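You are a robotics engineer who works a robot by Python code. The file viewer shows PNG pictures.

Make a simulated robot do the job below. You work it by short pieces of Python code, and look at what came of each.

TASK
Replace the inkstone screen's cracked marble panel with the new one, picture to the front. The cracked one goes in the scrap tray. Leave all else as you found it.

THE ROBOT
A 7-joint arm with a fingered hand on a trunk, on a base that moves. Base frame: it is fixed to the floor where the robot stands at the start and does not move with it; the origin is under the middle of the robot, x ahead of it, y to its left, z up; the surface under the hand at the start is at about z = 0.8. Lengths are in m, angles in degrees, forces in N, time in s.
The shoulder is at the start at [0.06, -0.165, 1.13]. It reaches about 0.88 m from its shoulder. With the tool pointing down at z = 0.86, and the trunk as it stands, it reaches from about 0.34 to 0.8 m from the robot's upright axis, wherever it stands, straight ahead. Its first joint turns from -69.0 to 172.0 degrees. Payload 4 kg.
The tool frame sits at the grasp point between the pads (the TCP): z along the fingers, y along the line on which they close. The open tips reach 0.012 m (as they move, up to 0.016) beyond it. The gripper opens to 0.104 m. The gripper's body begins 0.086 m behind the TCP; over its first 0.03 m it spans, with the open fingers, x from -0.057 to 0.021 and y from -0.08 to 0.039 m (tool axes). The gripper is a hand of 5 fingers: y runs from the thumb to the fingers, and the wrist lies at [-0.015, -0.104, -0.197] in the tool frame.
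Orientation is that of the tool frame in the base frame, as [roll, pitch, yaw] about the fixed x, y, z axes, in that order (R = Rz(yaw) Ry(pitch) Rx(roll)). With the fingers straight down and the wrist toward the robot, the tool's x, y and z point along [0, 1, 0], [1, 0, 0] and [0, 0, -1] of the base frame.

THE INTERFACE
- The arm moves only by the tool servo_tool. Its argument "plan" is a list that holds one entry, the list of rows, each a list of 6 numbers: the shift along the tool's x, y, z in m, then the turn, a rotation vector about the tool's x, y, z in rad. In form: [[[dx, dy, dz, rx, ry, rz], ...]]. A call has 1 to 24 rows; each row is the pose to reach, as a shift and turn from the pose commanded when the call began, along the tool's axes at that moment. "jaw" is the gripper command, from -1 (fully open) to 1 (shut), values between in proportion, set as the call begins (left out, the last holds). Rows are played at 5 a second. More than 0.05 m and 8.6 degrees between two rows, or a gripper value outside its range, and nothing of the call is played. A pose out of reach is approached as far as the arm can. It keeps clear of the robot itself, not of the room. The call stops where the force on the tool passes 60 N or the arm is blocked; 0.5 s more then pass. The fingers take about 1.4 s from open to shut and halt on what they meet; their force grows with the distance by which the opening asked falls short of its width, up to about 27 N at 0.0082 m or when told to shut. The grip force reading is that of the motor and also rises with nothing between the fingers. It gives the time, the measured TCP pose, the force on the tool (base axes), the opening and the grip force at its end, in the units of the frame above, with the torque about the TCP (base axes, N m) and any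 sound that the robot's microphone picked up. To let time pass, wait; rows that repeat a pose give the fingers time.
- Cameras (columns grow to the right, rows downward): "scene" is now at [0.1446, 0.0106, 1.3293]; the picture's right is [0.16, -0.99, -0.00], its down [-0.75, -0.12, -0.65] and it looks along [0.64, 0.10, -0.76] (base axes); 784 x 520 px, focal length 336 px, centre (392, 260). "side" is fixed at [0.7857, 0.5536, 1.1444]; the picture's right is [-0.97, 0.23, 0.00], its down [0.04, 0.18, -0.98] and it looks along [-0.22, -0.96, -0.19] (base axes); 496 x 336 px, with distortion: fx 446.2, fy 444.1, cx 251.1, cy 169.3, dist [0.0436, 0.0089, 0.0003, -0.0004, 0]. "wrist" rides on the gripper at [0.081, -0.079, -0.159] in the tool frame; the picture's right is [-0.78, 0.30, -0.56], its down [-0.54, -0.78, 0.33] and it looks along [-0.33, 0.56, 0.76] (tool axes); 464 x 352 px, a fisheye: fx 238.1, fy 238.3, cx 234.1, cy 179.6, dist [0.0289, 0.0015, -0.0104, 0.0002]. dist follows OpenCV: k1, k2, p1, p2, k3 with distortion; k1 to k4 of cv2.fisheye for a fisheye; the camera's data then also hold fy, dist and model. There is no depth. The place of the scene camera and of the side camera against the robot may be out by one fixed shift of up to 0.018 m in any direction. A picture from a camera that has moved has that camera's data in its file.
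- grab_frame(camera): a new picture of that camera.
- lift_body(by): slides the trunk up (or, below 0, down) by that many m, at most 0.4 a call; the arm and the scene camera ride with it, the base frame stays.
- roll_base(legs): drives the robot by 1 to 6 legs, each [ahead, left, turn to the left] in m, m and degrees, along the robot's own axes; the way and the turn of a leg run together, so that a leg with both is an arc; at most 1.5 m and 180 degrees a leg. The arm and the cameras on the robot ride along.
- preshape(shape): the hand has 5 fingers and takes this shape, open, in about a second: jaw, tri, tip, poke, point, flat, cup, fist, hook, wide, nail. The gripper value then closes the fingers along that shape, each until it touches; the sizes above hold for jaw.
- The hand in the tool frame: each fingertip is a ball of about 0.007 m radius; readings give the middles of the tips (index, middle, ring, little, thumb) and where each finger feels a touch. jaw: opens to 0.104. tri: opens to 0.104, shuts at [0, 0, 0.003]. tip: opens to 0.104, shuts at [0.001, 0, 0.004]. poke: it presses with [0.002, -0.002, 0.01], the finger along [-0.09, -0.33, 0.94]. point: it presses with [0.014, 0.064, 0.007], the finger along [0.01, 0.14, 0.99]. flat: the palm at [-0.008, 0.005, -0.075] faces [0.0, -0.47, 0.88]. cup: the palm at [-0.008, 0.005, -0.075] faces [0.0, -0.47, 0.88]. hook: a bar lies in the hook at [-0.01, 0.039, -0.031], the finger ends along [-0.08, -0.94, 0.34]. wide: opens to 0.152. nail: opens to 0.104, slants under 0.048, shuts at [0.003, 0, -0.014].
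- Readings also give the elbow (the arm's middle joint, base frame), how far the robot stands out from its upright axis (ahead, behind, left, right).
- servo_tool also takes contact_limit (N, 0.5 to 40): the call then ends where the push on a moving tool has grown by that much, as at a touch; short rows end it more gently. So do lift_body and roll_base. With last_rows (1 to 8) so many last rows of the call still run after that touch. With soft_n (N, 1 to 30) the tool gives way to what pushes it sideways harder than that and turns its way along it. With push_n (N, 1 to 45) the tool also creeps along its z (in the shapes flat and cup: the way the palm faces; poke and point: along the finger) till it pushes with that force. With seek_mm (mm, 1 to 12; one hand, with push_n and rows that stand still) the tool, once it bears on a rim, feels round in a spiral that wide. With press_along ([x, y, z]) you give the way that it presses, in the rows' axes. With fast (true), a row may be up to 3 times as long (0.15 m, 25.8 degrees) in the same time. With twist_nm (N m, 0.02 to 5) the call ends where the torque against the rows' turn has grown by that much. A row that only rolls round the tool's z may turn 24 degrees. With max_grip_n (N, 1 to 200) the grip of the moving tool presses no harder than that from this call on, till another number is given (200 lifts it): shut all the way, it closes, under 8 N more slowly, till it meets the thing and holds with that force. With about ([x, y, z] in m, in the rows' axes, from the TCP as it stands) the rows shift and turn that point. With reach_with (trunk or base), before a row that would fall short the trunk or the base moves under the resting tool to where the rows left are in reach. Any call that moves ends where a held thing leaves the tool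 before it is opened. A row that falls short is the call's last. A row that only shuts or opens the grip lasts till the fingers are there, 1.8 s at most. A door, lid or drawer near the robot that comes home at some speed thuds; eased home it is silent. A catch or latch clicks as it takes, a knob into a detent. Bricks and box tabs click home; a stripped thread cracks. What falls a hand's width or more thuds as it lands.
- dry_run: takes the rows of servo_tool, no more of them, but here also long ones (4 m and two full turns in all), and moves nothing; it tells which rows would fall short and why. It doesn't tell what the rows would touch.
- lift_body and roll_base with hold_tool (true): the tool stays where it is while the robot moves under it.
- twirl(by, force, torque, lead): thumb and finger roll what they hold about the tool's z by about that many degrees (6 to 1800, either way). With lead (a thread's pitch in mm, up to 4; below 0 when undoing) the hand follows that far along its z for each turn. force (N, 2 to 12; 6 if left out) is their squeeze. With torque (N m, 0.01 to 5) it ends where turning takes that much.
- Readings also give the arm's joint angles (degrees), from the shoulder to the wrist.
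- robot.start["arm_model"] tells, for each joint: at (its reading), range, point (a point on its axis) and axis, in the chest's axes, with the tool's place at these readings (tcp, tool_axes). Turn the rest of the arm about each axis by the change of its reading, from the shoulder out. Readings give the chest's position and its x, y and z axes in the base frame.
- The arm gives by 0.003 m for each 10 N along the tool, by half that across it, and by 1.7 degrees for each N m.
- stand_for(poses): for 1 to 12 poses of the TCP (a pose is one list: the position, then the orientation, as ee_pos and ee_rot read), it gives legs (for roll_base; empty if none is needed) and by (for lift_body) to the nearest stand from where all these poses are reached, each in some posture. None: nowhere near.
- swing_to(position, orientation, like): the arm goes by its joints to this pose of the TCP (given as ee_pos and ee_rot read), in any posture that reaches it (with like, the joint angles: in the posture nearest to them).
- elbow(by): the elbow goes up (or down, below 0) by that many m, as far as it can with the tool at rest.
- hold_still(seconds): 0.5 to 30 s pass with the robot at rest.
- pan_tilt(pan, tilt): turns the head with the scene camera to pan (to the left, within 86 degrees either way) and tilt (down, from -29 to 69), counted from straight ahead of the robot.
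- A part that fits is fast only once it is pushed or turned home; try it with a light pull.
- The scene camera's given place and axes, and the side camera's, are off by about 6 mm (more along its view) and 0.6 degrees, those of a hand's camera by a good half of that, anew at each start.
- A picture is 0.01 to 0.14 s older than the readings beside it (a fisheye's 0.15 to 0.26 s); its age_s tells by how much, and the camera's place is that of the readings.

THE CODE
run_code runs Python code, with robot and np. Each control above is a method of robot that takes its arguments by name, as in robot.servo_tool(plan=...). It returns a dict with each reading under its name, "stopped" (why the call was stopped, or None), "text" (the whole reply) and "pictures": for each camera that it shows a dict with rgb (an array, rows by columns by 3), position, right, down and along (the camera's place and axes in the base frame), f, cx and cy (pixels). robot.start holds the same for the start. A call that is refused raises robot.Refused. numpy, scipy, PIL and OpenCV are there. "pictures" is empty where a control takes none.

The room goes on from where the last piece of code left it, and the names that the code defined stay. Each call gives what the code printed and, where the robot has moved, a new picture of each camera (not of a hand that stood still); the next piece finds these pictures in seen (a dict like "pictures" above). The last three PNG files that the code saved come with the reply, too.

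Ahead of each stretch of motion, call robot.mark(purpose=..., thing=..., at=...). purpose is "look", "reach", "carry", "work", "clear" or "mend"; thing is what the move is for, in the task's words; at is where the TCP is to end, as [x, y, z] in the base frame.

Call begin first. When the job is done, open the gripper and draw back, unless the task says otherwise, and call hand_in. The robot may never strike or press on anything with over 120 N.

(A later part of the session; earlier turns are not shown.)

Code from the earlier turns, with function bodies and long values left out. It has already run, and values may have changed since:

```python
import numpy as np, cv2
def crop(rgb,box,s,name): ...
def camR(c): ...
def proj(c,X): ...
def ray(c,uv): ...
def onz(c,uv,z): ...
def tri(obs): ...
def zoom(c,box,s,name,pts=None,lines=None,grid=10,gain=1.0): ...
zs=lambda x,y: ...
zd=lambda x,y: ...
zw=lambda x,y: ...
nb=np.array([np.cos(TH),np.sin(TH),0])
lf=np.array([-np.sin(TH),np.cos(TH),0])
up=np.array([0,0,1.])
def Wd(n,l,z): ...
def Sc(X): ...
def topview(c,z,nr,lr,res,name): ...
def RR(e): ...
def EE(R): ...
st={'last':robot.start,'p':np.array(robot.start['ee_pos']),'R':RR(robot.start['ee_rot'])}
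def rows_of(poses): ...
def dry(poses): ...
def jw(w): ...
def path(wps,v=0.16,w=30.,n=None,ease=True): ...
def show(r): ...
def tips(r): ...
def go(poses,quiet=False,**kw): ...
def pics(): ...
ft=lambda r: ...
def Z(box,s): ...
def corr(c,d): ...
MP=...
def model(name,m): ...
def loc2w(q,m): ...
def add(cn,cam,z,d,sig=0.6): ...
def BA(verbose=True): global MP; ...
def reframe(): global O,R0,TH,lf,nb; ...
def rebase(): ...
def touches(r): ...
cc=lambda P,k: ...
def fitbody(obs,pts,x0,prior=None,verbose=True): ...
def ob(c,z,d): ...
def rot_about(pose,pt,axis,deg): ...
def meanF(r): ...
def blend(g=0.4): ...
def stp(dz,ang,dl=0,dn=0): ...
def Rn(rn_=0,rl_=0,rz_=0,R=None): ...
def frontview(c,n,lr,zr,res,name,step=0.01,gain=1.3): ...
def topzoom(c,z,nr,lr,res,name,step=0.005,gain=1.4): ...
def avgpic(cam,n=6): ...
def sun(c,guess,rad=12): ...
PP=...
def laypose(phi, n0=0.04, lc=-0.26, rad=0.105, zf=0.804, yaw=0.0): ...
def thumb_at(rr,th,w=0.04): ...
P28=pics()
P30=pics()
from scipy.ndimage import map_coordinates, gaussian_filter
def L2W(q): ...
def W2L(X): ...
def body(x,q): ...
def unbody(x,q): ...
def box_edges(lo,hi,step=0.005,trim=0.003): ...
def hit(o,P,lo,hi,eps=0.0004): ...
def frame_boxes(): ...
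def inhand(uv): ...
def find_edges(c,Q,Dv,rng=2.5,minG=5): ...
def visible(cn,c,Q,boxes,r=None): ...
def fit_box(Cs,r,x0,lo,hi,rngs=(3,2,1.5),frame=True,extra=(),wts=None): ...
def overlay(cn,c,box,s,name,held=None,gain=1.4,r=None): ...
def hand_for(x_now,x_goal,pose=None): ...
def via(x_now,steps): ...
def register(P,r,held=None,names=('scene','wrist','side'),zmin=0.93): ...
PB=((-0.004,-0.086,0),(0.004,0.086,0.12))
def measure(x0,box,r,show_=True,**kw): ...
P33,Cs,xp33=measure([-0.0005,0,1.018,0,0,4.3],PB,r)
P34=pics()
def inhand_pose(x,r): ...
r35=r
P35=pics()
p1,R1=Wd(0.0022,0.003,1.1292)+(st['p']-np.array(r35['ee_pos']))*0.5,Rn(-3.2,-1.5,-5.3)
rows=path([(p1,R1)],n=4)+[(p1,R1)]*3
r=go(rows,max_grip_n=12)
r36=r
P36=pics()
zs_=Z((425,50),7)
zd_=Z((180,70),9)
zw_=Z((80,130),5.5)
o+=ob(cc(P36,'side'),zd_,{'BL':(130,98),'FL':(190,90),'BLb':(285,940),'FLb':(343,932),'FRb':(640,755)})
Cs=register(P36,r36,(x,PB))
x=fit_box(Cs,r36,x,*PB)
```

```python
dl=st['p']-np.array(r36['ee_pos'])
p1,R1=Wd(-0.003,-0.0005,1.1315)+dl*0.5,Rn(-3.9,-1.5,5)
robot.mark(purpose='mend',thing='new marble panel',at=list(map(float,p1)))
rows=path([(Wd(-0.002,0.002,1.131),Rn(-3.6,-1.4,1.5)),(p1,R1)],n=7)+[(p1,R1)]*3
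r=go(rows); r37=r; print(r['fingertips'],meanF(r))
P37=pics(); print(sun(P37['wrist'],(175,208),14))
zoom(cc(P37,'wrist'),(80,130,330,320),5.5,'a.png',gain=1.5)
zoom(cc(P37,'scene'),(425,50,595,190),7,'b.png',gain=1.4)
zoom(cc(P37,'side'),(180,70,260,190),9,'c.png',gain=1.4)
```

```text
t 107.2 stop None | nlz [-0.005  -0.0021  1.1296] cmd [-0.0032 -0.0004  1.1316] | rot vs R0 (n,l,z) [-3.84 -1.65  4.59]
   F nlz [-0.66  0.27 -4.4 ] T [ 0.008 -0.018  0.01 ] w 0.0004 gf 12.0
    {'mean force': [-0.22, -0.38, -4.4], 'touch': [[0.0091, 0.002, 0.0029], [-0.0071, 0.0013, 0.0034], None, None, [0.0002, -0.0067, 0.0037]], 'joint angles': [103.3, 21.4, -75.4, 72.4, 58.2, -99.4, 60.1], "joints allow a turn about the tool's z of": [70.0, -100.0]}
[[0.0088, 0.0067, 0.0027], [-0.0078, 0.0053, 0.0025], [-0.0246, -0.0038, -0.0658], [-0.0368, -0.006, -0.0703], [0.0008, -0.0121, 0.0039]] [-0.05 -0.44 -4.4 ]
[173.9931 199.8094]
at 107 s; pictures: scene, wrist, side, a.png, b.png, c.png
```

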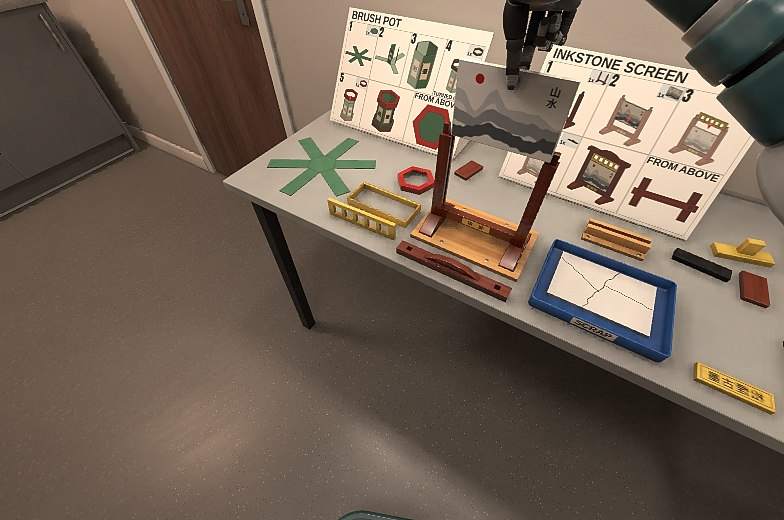

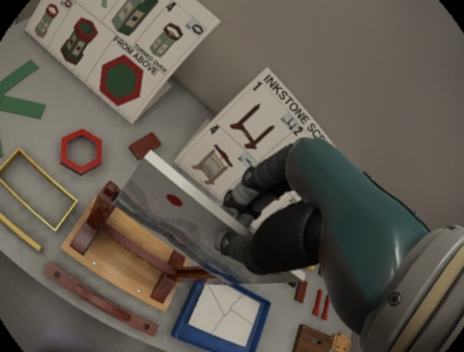

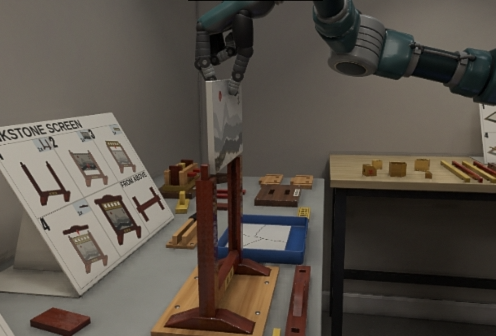

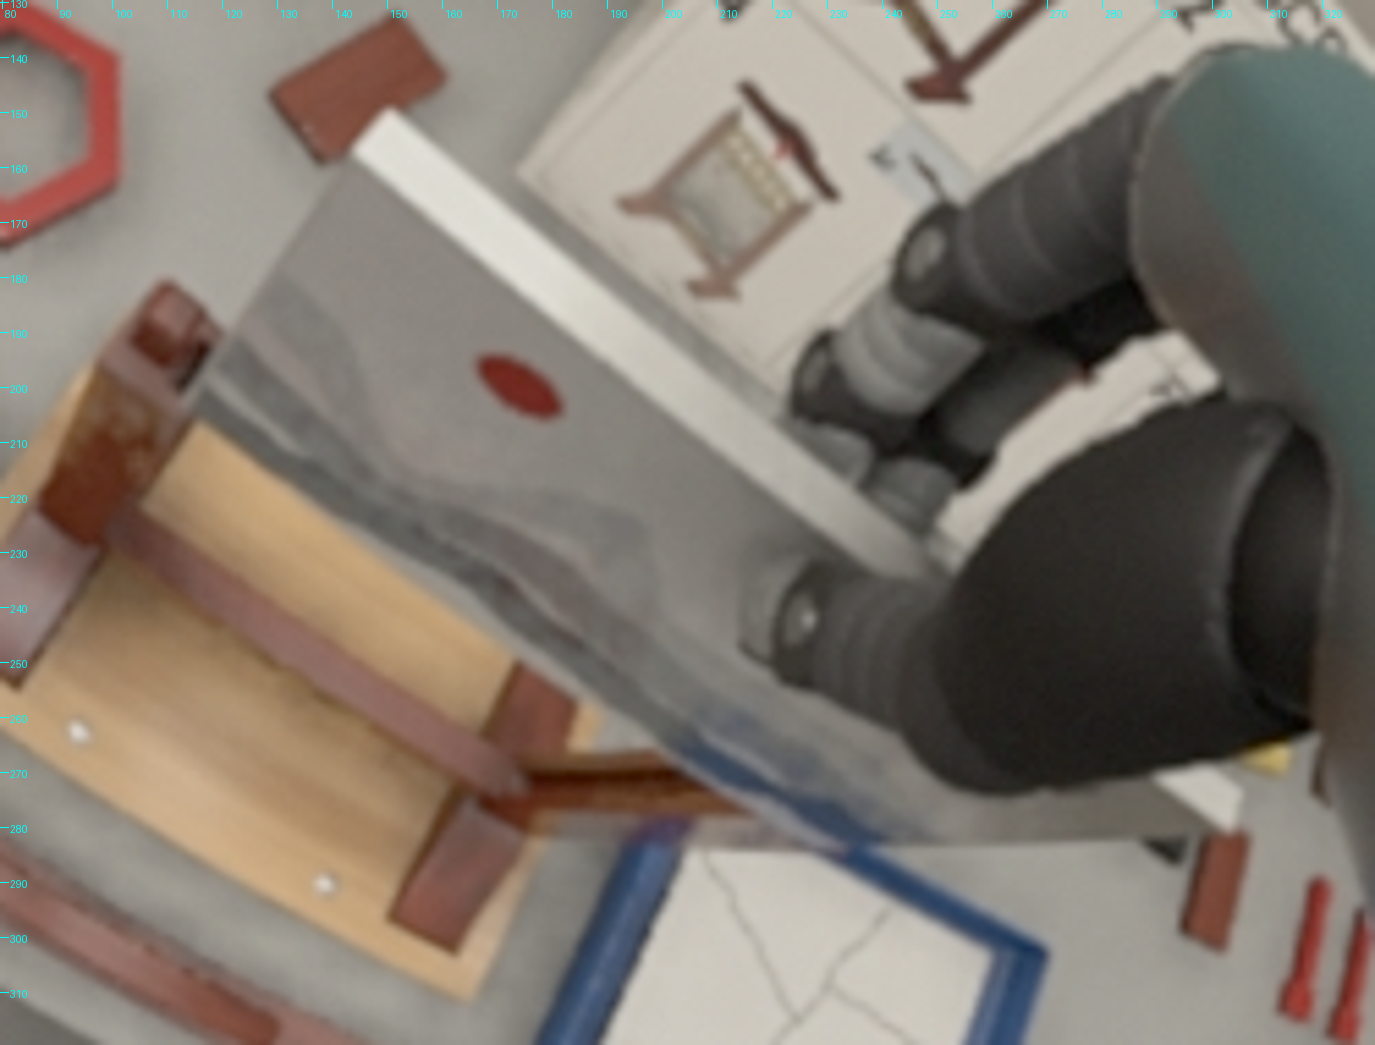

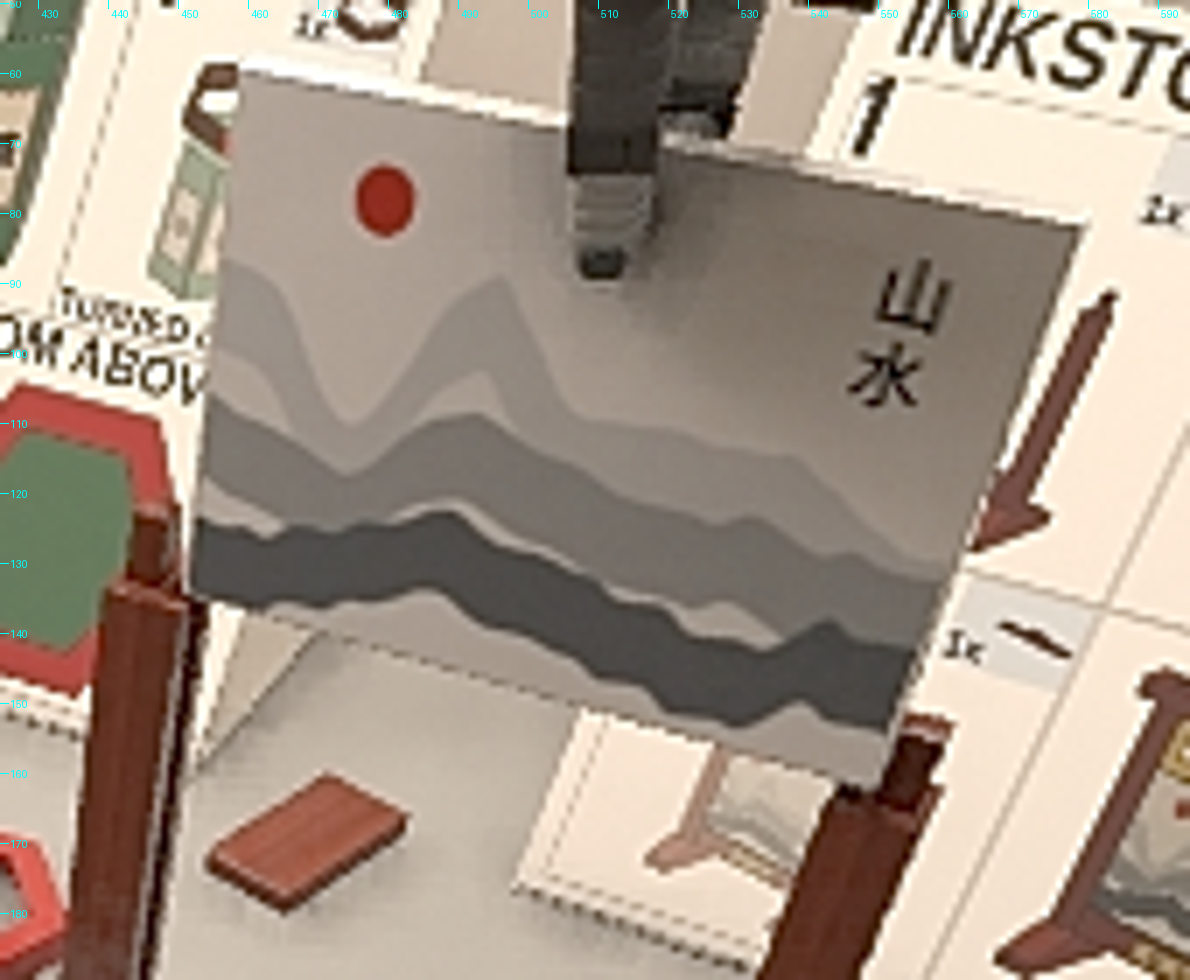

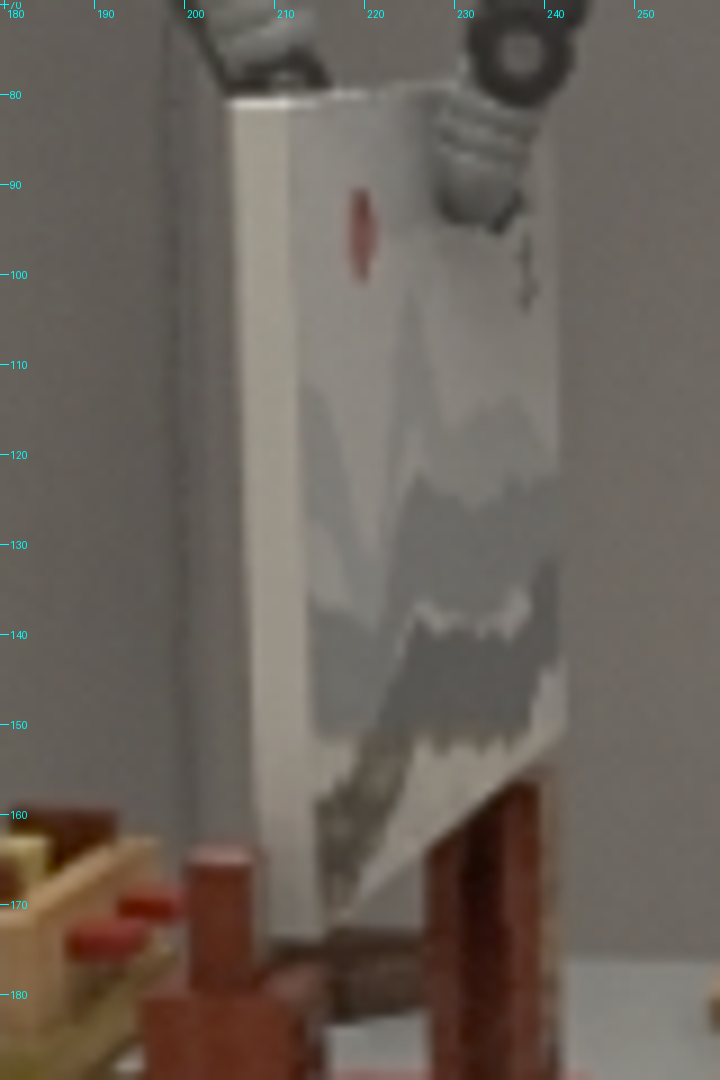

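```python
def col_edges(c,v0,v1,u0,u1):
    g=c['rgb'][v0:v1,u0:u1].astype(float).mean(0); return g
def shift_u(ca,cb,v0,v1,u0,u1):
    a=col_edges(ca,v0,v1,u0-3,u1+3); b=col_edges(cb,v0,v1,u0-3,u1+3); xs=np.arange(3,3+u1-u0)
    def e(s):
        bb=np.stack([map_coordinates(b[:,i],[xs+s],order=3,mode='nearest') for i in range(3)],-1); aa=a[xs]
        bb=bb*aa.mean()/bb.mean(); return ((aa-bb)**2).sum()
    ss=np.arange(-2.5,2.5,0.05); return round(ss[np.argmin([e(s) for s in ss])],2)
for nm_,Pk in (('P30',P30),('P33',P33),('P34',P34),('P35',P35),('P36',P36),('P37',P37)):
    print(nm_,'L top',shift_u(P28['side'],Pk['side'],200,212,192,201),shift_u(P30['side'],Pk['side'],182,212,192,201),'L low',shift_u(P30['side'],Pk['side'],285,303,195,203),'R top',shift_u(P30['side'],Pk['side'],165,185,224,230),'R low',shift_u(P30['side'],Pk['side'],200,212,224,230),'footL',shift_u(P30['side'],Pk['side'],322,330,248,258))
zs_=Z((425,50),7); zd_=Z((180,70),9); zw_=Z((80,130),5.5)
o=ob(cc(P37,'wrist'),zw_,{'FL':(350,150),'BL':(388,107),'FLb':(187,410),'FR':(1232,830)})
o+=ob(cc(P37,'scene'),zs_,{'FL':(238,69),'FLb':(186,592),'FR':(1084,228),'FRb':(875,792)})
o+=ob(cc(P37,'side'),zd_,{'BL':(227,104),'FL':(286,104),'FLb':(325,938),'FRb':(566,735)})
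x,f=fitbody(o,PP,[0,0,1.016,0,0,-2])
zoom(P37['side'],(140,130,320,336),5,'a.png',gain=1.4); zoom(P30['side'],(140,130,320,336),5,'b.png',gain=1.4)
```

```text
P30 L top 0.1 -0.0 L low -0.0 R top -0.0 R low -0.0 footL -0.0
P33 L top 0.1 -0.0 L low -0.0 R top -0.05 R low -0.05 footL 0.05
P34 L top 0.1 -0.0 L low -0.0 R top 2.25 R low -0.05 footL -0.0
P35 L top 0.15 -0.0 L low -0.0 R top -0.2 R low -0.05 footL 0.05
P36 L top 0.05 -0.05 L low -0.05 R top 0.3 R low -0.05 footL 0.05
P37 L top -0.8 -0.9 L low -0.95 R top -0.25 R low -0.05 footL 0.05
pose [-0.0071 -0.0032  1.0214 -1.6609  0.4117 -1.8092] sd [0.0005 0.0003 0.0003 0.1506 0.252  0.1808]
[[0.1, 0.5], [-0.2, 0.7], [-0.6, -0.1], [0.6, 0.2], [-0.5, -0.7], [-1.3, 0.5], [0.6, -0.3], [0.1, 0.6], [-0.6, -0.3], [-0.9, -0.3], [-1.7, 1.3], [-0.0, -0.3]]
at 107 s; pictures: a.png, b.png
```

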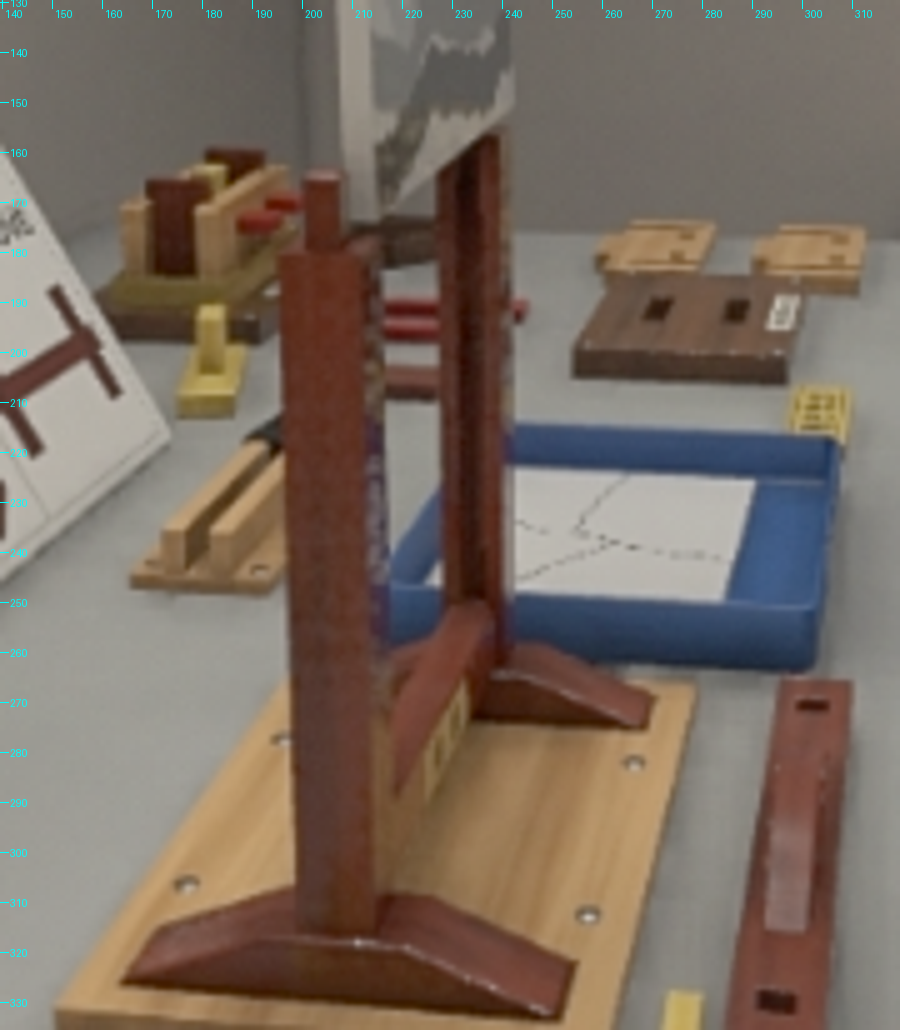

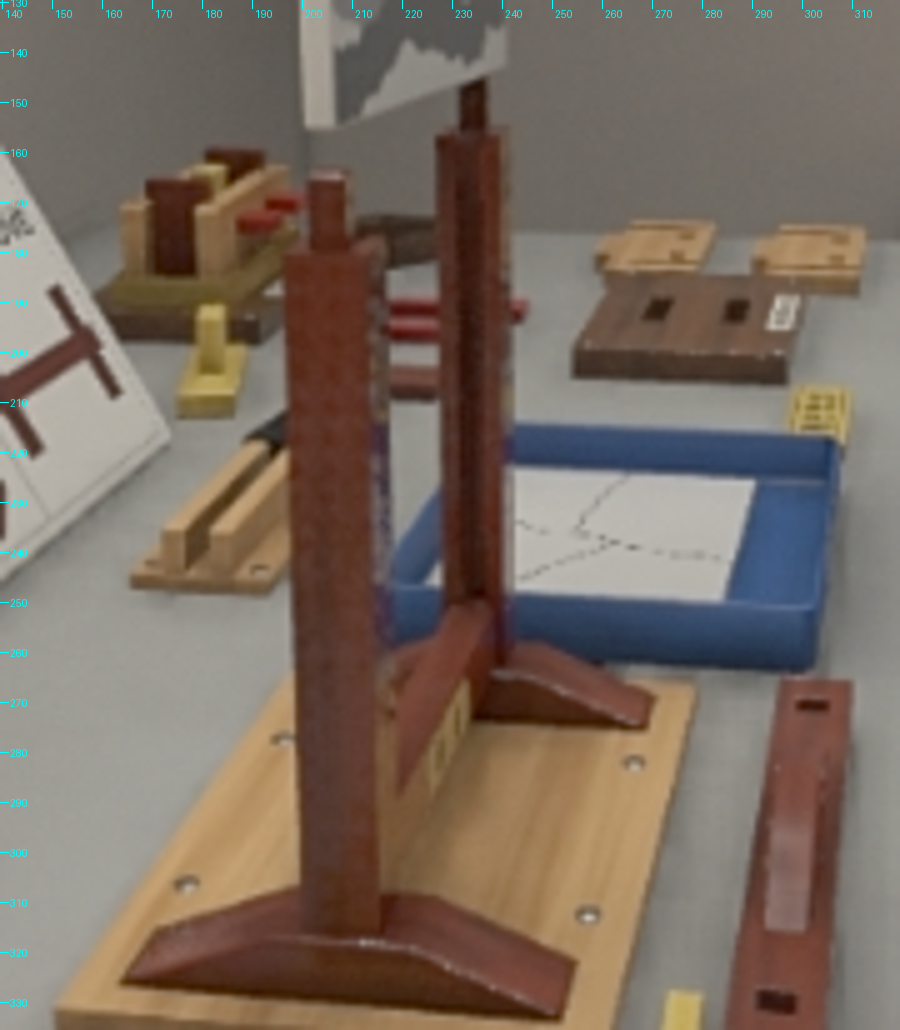

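```python
MP['on']=0.00055; MP['yaw']=-0.0058; reframe(); Bm=np.array([nb,lf,up]).T
x[0]-=0.00055; x[5]+=0.33
Cs=register(P37,r37,(x,PB)); x=fit_box(Cs,r37,x,*PB); xp37=x
print(body(x,[(0,0.086,0),(0,-0.086,0)])); print(inhand_pose(x,r37))
def gl(x,un,ul,z):
    g=x.copy(); g[0]*=1-un; g[4]*=1-un; g[5]*=1-un; g[1]*=1-ul; g[3]*=1-ul; g[2]=z; return hand_for(x,g)
rows=[gl(x,0,0.5,1.0215),gl(x,0.15,1,1.0215),gl(x,0.55,1,1.021),gl(x,0.9,1,1.020),gl(x,1,1,1.019)]
robot.mark(purpose='mend',thing='new marble panel',at=list(map(float,rows[-1][0])))
r=go(rows); r38=r; print(r['fingertips'])
P38,Cs,xp38=measure([0,0,1.019,0,0,0],PB,r); print(inhand_pose(xp38,r),sun(P38['wrist'],(175,203),14))
overlay('wrist',Cs['wrist'],(80,130,330,320),5.5,'a.png',(xp38,PB),r=r)
overlay('side',Cs['side'],(180,120,260,200),12,'c.png',(xp38,PB),r=r)
```

```text
[ 0.6782 -0.0793  0.    ] -23.269242459364104
pose [-0.008  -0.0037  1.021  -1.3275  0.351  -1.5951] n [197, 117, 165] med err 0.34782621815834
[[-0.0056  0.0822  1.019 ]
 [-0.0104 -0.0897  1.023 ]]
(array([ 0.0005, -0.0013, -0.0115]), array([ 2.5,  2.1, -6.5]))
t 108.6 stop None | nlz [0.0041 0.0013 1.1296] cmd [0.0036 0.0009 1.1296] | rot vs R0 (n,l,z) [-2.59 -2.05  6.71]
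   F nlz [ 0.91  0.17 -5.3 ] T [-0.009 -0.004  0.02 ] w 0.0005 gf 12.0
    {'touch': [[0.009, 0.002, 0.0038], [-0.0078, 0.0005, 0.0031], None, None, [-0.0001, -0.0059, 0.0039]], 'joint angles': [103.0, 22.2, -75.6, 72.2, 58.6, -96.6, 58.8], "joints allow a turn about the tool's z of": [70.0, -100.0]}
[[0.0091, 0.0068, 0.0045], [-0.0079, 0.0068, 0.0024], [-0.0246, -0.0038, -0.0658], [-0.0368, -0.006, -0.0703], [-0.0009, -0.0108, 0.0041]]
pose [-0.0001 -0.0005  1.0198 -0.4933  0.3116  3.5632] n [189, 149, 164] med err 0.3487249976297033
pose [-0.0001 -0.0006  1.0197 -0.5426  0.3343  3.5556] n [189, 149, 164] med err 0.320616925890257
ends [[-0.0054, 0.0853, 1.0189], [0.0052, -0.0864, 1.0205]]
(array([-0.0007, -0.0033, -0.0102]), array([ 2.1,  2.3, -3.1])) [172.9234 203.2145]
at 109 s; pictures: scene, wrist, side, a.png, c.png
```

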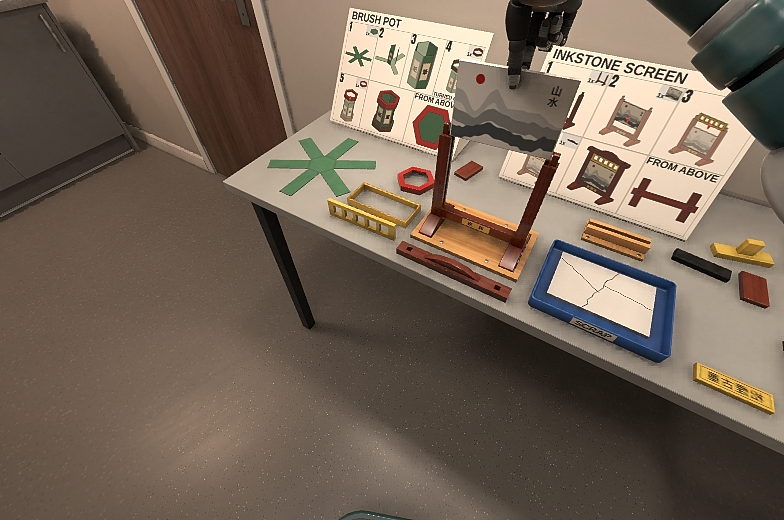

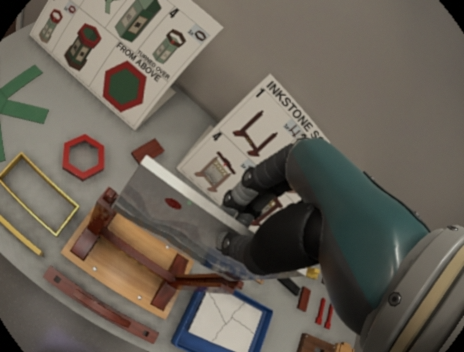

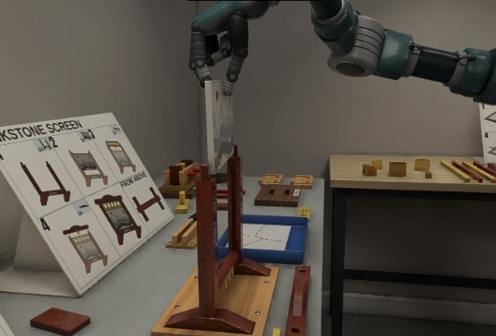

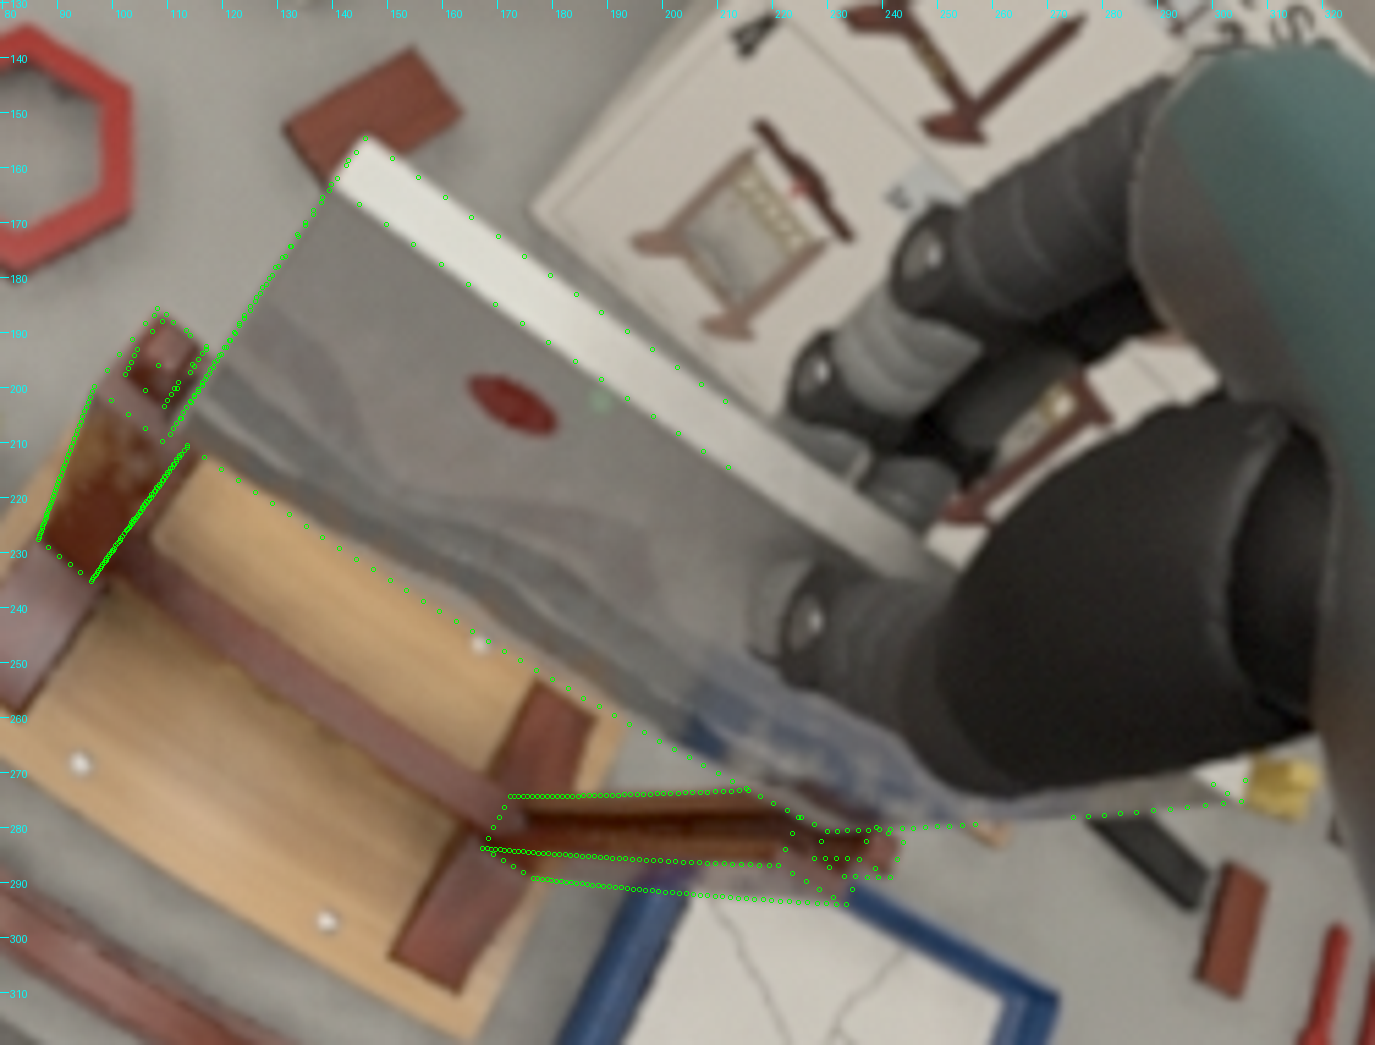

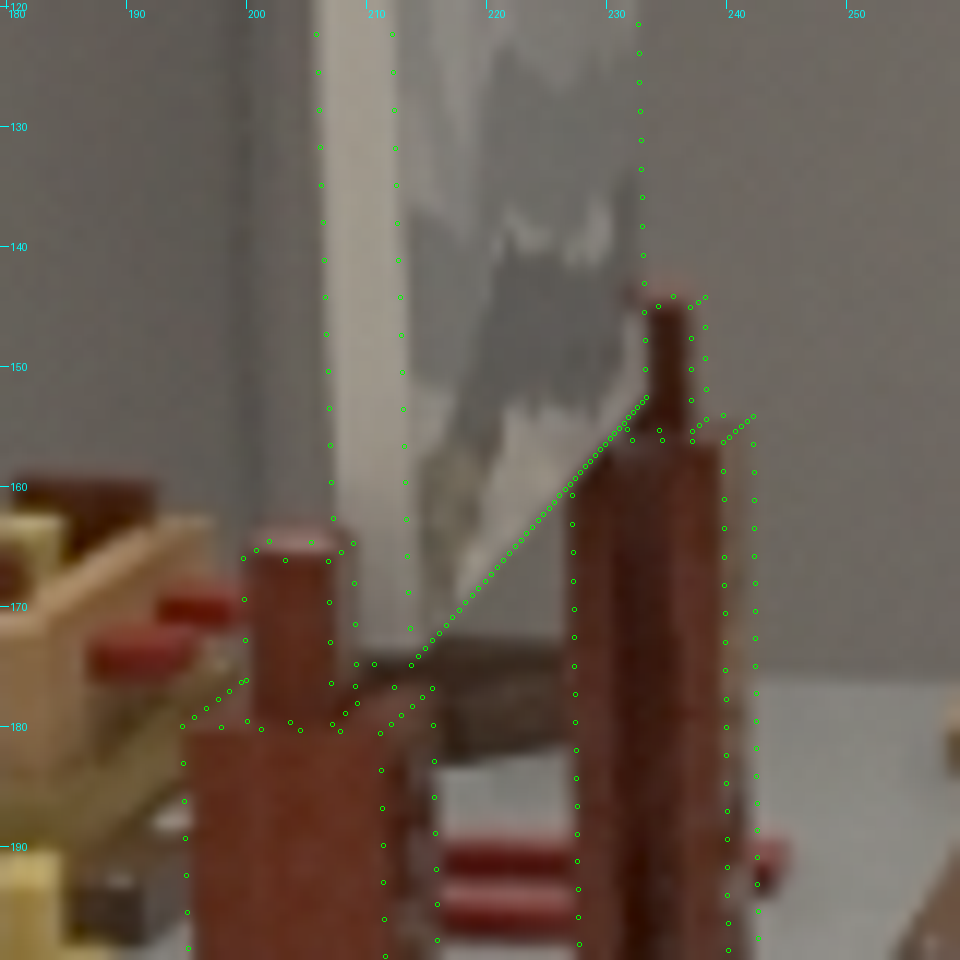

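```python
print(st['p'], Sc(st['p']))
print(xp38, PB)
```

```text
[ 0.6819 -0.0799  1.1296] [0.0036 0.0009 1.1296]
[-0.0001 -0.0006  1.0197 -0.5426  0.3343  3.5556] ((-0.004, -0.086, 0), (0.004, 0.086, 0.12))
at 109 s; pictures: none, as the robot has not moved
```

```python
r=st['last']
P39,Cs39,xp39=measure(xp38,PB,r)
print(inhand_pose(xp39,r))
print(r['text'])
overlay('wrist',Cs39['wrist'],(60,100,350,340),4.5,'w.png',(xp39,PB),r=r)
overlay('scene',Cs39['scene'],(425,30,595,190),6,'s.png',(xp39,PB),r=r)
zoom(Cs39['side'],(160,20,300,200),6,'d.png')
print(tips(r)); print(touches(r))
```

```text
pose [-0.0001 -0.0007  1.0198 -0.5693  0.3558  3.5556] n [190, 148, 164] med err 0.30289904617228747
pose [-0.0001 -0.0006  1.0197 -0.5501  0.3521  3.5609] n [190, 148, 164] med err 0.3107343490236112
ends [[-0.0055, 0.0852, 1.0189], [0.0052, -0.0865, 1.0205]]
(array([-0.0008, -0.0033, -0.0102]), array([ 2.1,  2.4, -3.1]))
t: 108.6
ee_pos: [0.6825, -0.0798, 1.1296]
ee_rot: [178.1, 2.7, 73.4]
wrist_force: [0.9, -0.2, -5.3]
wrist_torque: [-0.01, 0.0, 0.02]
gripper_width: 0.0005
gripper_force: 12.0
shape: tri
fingertips: [[0.0091, 0.0068, 0.0045], [-0.0079, 0.0068, 0.0024], [-0.0246, -0.0038, -0.0658], [-0.0368, -0.006, -0.0703], [-0.0009, -0.0108, 0.0041]]
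touch: [[0.009, 0.002, 0.0038], [-0.0078, 0.0005, 0.0031], -, -, [-0.0001, -0.0059, 0.0039]]
joint angles: [103.0, 22.2, -75.6, 72.2, 58.6, -96.6, 58.8]
elbow: [0.3719, -0.2764, 1.2011]
joints allow a turn about the tool's z of: [70.0, -100.0]
trunk travel left (down, up): [-0.621, 0.289]
robot x, y, heading: [0.0013, 0.0005, -0.0]
stands out: [0.726, 0.24, 0.24, 0.354]
chest position: [0.004, -0.0015, 1.1273]
chest axes: [[1.0, 0.0, -0.004], [0.0, 1.0, 0.0018], [0.004, -0.0018, 1.0]]
head pan, tilt: [9.0, 49.6]
[[ 0.01    0.0109  1.1249]
 [ 0.0119 -0.0059  1.1278]
 [ 0.0007 -0.0208  1.1963]
 [-0.0003 -0.0329  1.2013]
 [-0.0063 -0.0011  1.1252]]
[array([0.0052, 0.0103, 1.1254]), array([ 0.0056, -0.0066,  1.1269]), None, None, array([-0.0016,  0.0003,  1.1255])]
at 109 s; pictures: w.png, s.png, d.png
```

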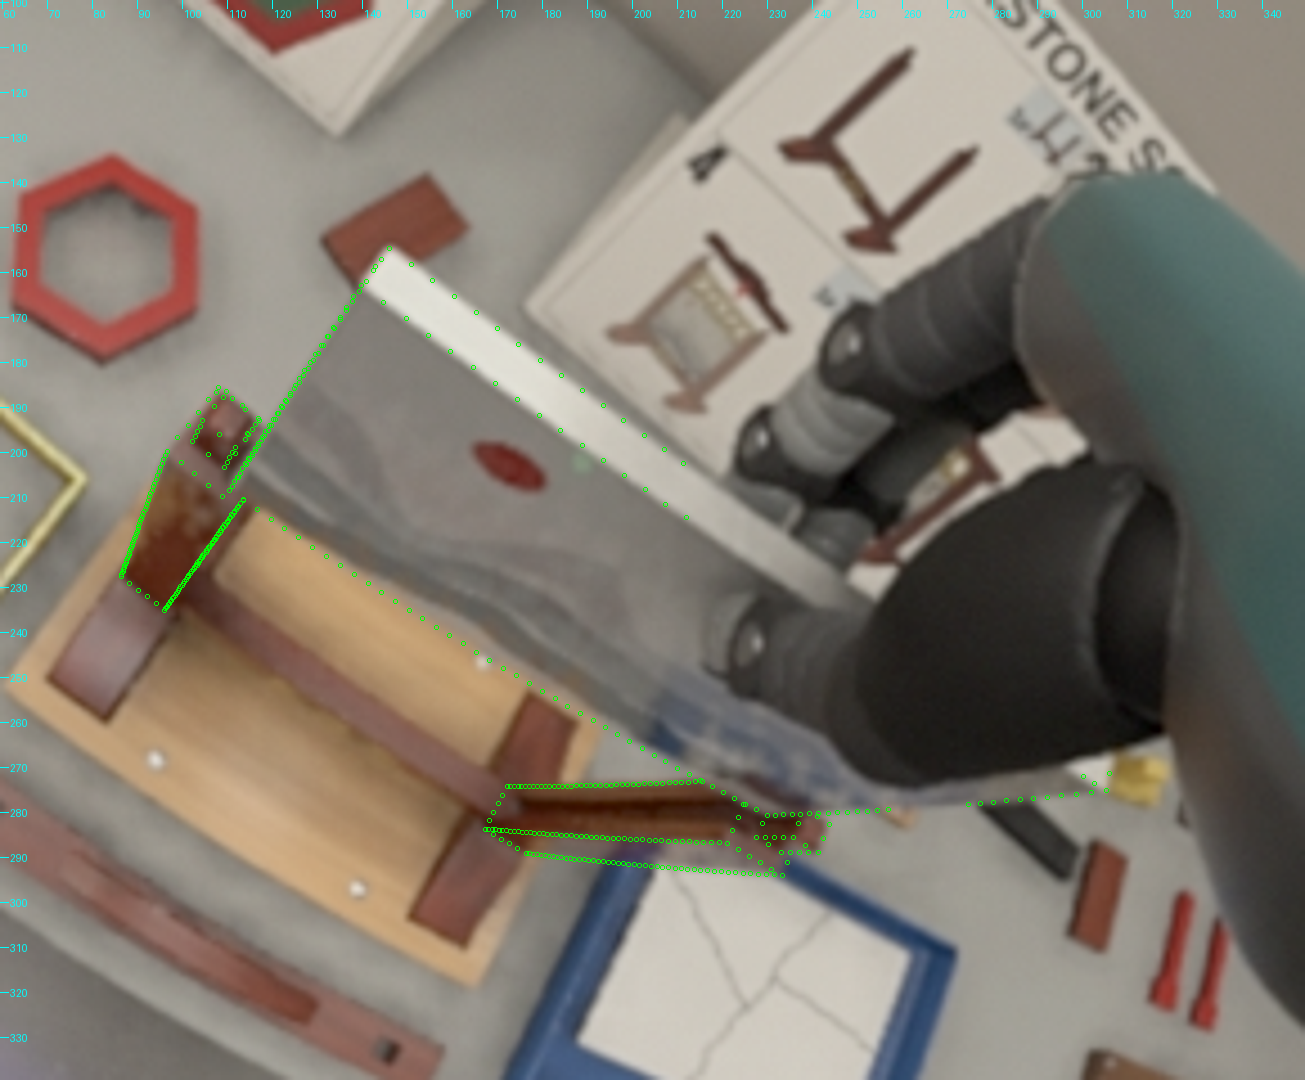

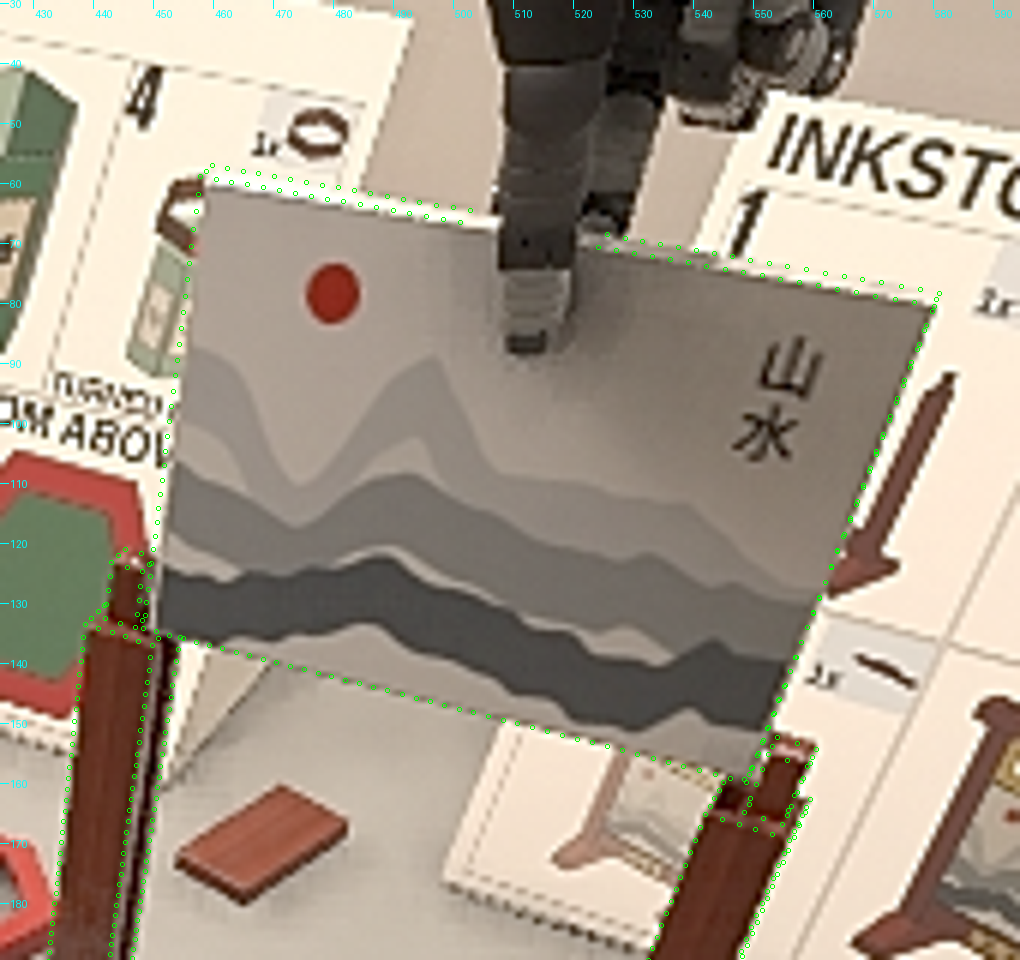

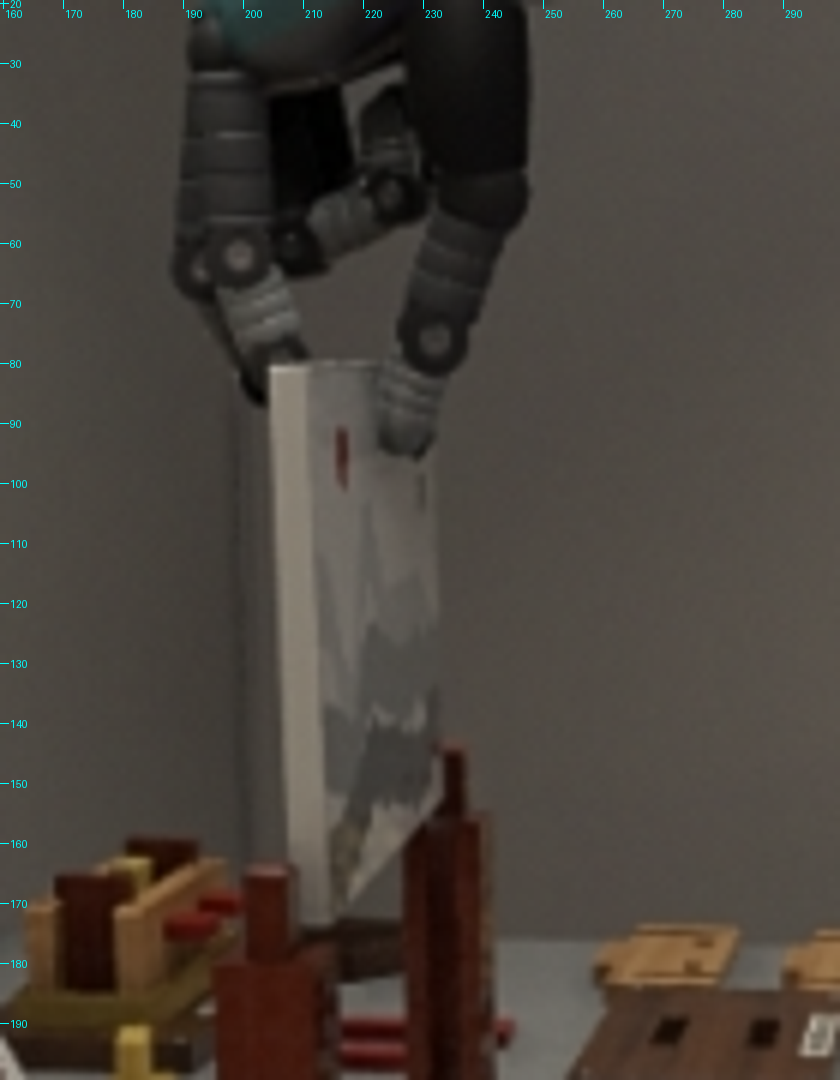

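```python
rows=via(xp39,[(0.35,1.0195),(0.75,1.019),(1,1.018),(1,1.017),(1,1.016),(1,1.015),(1,1.014),(1,1.0125),(1,1.011),(1,1.009),(1,1.006)])
robot.mark(purpose='carry',thing='new marble panel',at=list(map(float,rows[-1][0])))
r=go(rows,contact_limit=2.5)
print(r['stopped'])
g=np.array([0,0,xp39[2]+(Sc(r['ee_pos'])[2]-1.1296),0,0,0.])
P40,Cs40,xp40=measure(g,PB,r)
print(inhand_pose(xp40,r))
overlay('wrist',Cs40['wrist'],(60,100,350,340),4.5,'w.png',(xp40,PB),r=r)
overlay('scene',Cs40['scene'],(425,30,595,190),6,'s.png',(xp40,PB),r=r)
zoom(Cs40['side'],(180,70,260,200),8,'d.png')
print(tips(r)); print(touches(r))
```

```text
t 111.6 stop stopped in row 11: the force on the tool changed by as much as was asked; the commanded pose now lies on the row's line, as far along as the tool got | nlz [ 0.0024 -0.001   1.1187] cmd [ 0.0024 -0.001   1.1187] | rot vs R0 (n,l,z) [-2.23 -2.46  3.12]
   F nlz [ 0.14  0.93 -3.3 ] T [ 0.022 -0.001 -0.02 ] w 0.0011 gf 12.0
    {'touch': [[0.0092, 0.0025, 0.0024], [-0.0098, 0.0021, 0.003], None, None, [-0.0011, -0.0058, 0.0041]], 'joint angles': [102.0, 22.1, -75.9, 73.3, 56.9, -97.8, 63.0], "joints allow a turn about the tool's z of": [70.0, -110.0], 'stopped in row 11': "the force on the tool changed by as much as was asked; the commanded pose now lies on the row's line, as far along as the tool got"}
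stopped in row 11: the force on the tool changed by as much as was asked; the commanded pose now lies on the row's line, as far along as the tool got
pose [-0.0004  0.0002  1.0098  0.2485  0.2441  0.1756] n [195, 147, 150] med err 0.28157896931642096
pose [-0.0004  0.0002  1.0098  0.2488  0.2429  0.1731] n [195, 146, 150] med err 0.2822482775127404
ends [[-0.0007, 0.0862, 1.0102], [-0.0002, -0.0858, 1.0094]]
(array([ 0.0004, -0.0018, -0.0112]), array([ 2.5,  2.7, -2.9]))
[[ 0.0089  0.0083  1.1141]
 [ 0.0093 -0.011   1.1152]
 [-0.003  -0.0233  1.1852]
 [-0.0047 -0.0354  1.1901]
 [-0.0089 -0.0023  1.1149]]
[array([0.0045, 0.0082, 1.116 ]), array([ 0.0051, -0.0108,  1.1162]), None, None, array([-0.0032, -0.0026,  1.1144])]
at 112 s; pictures: scene, wrist, side, w.png, s.png, d.png
```

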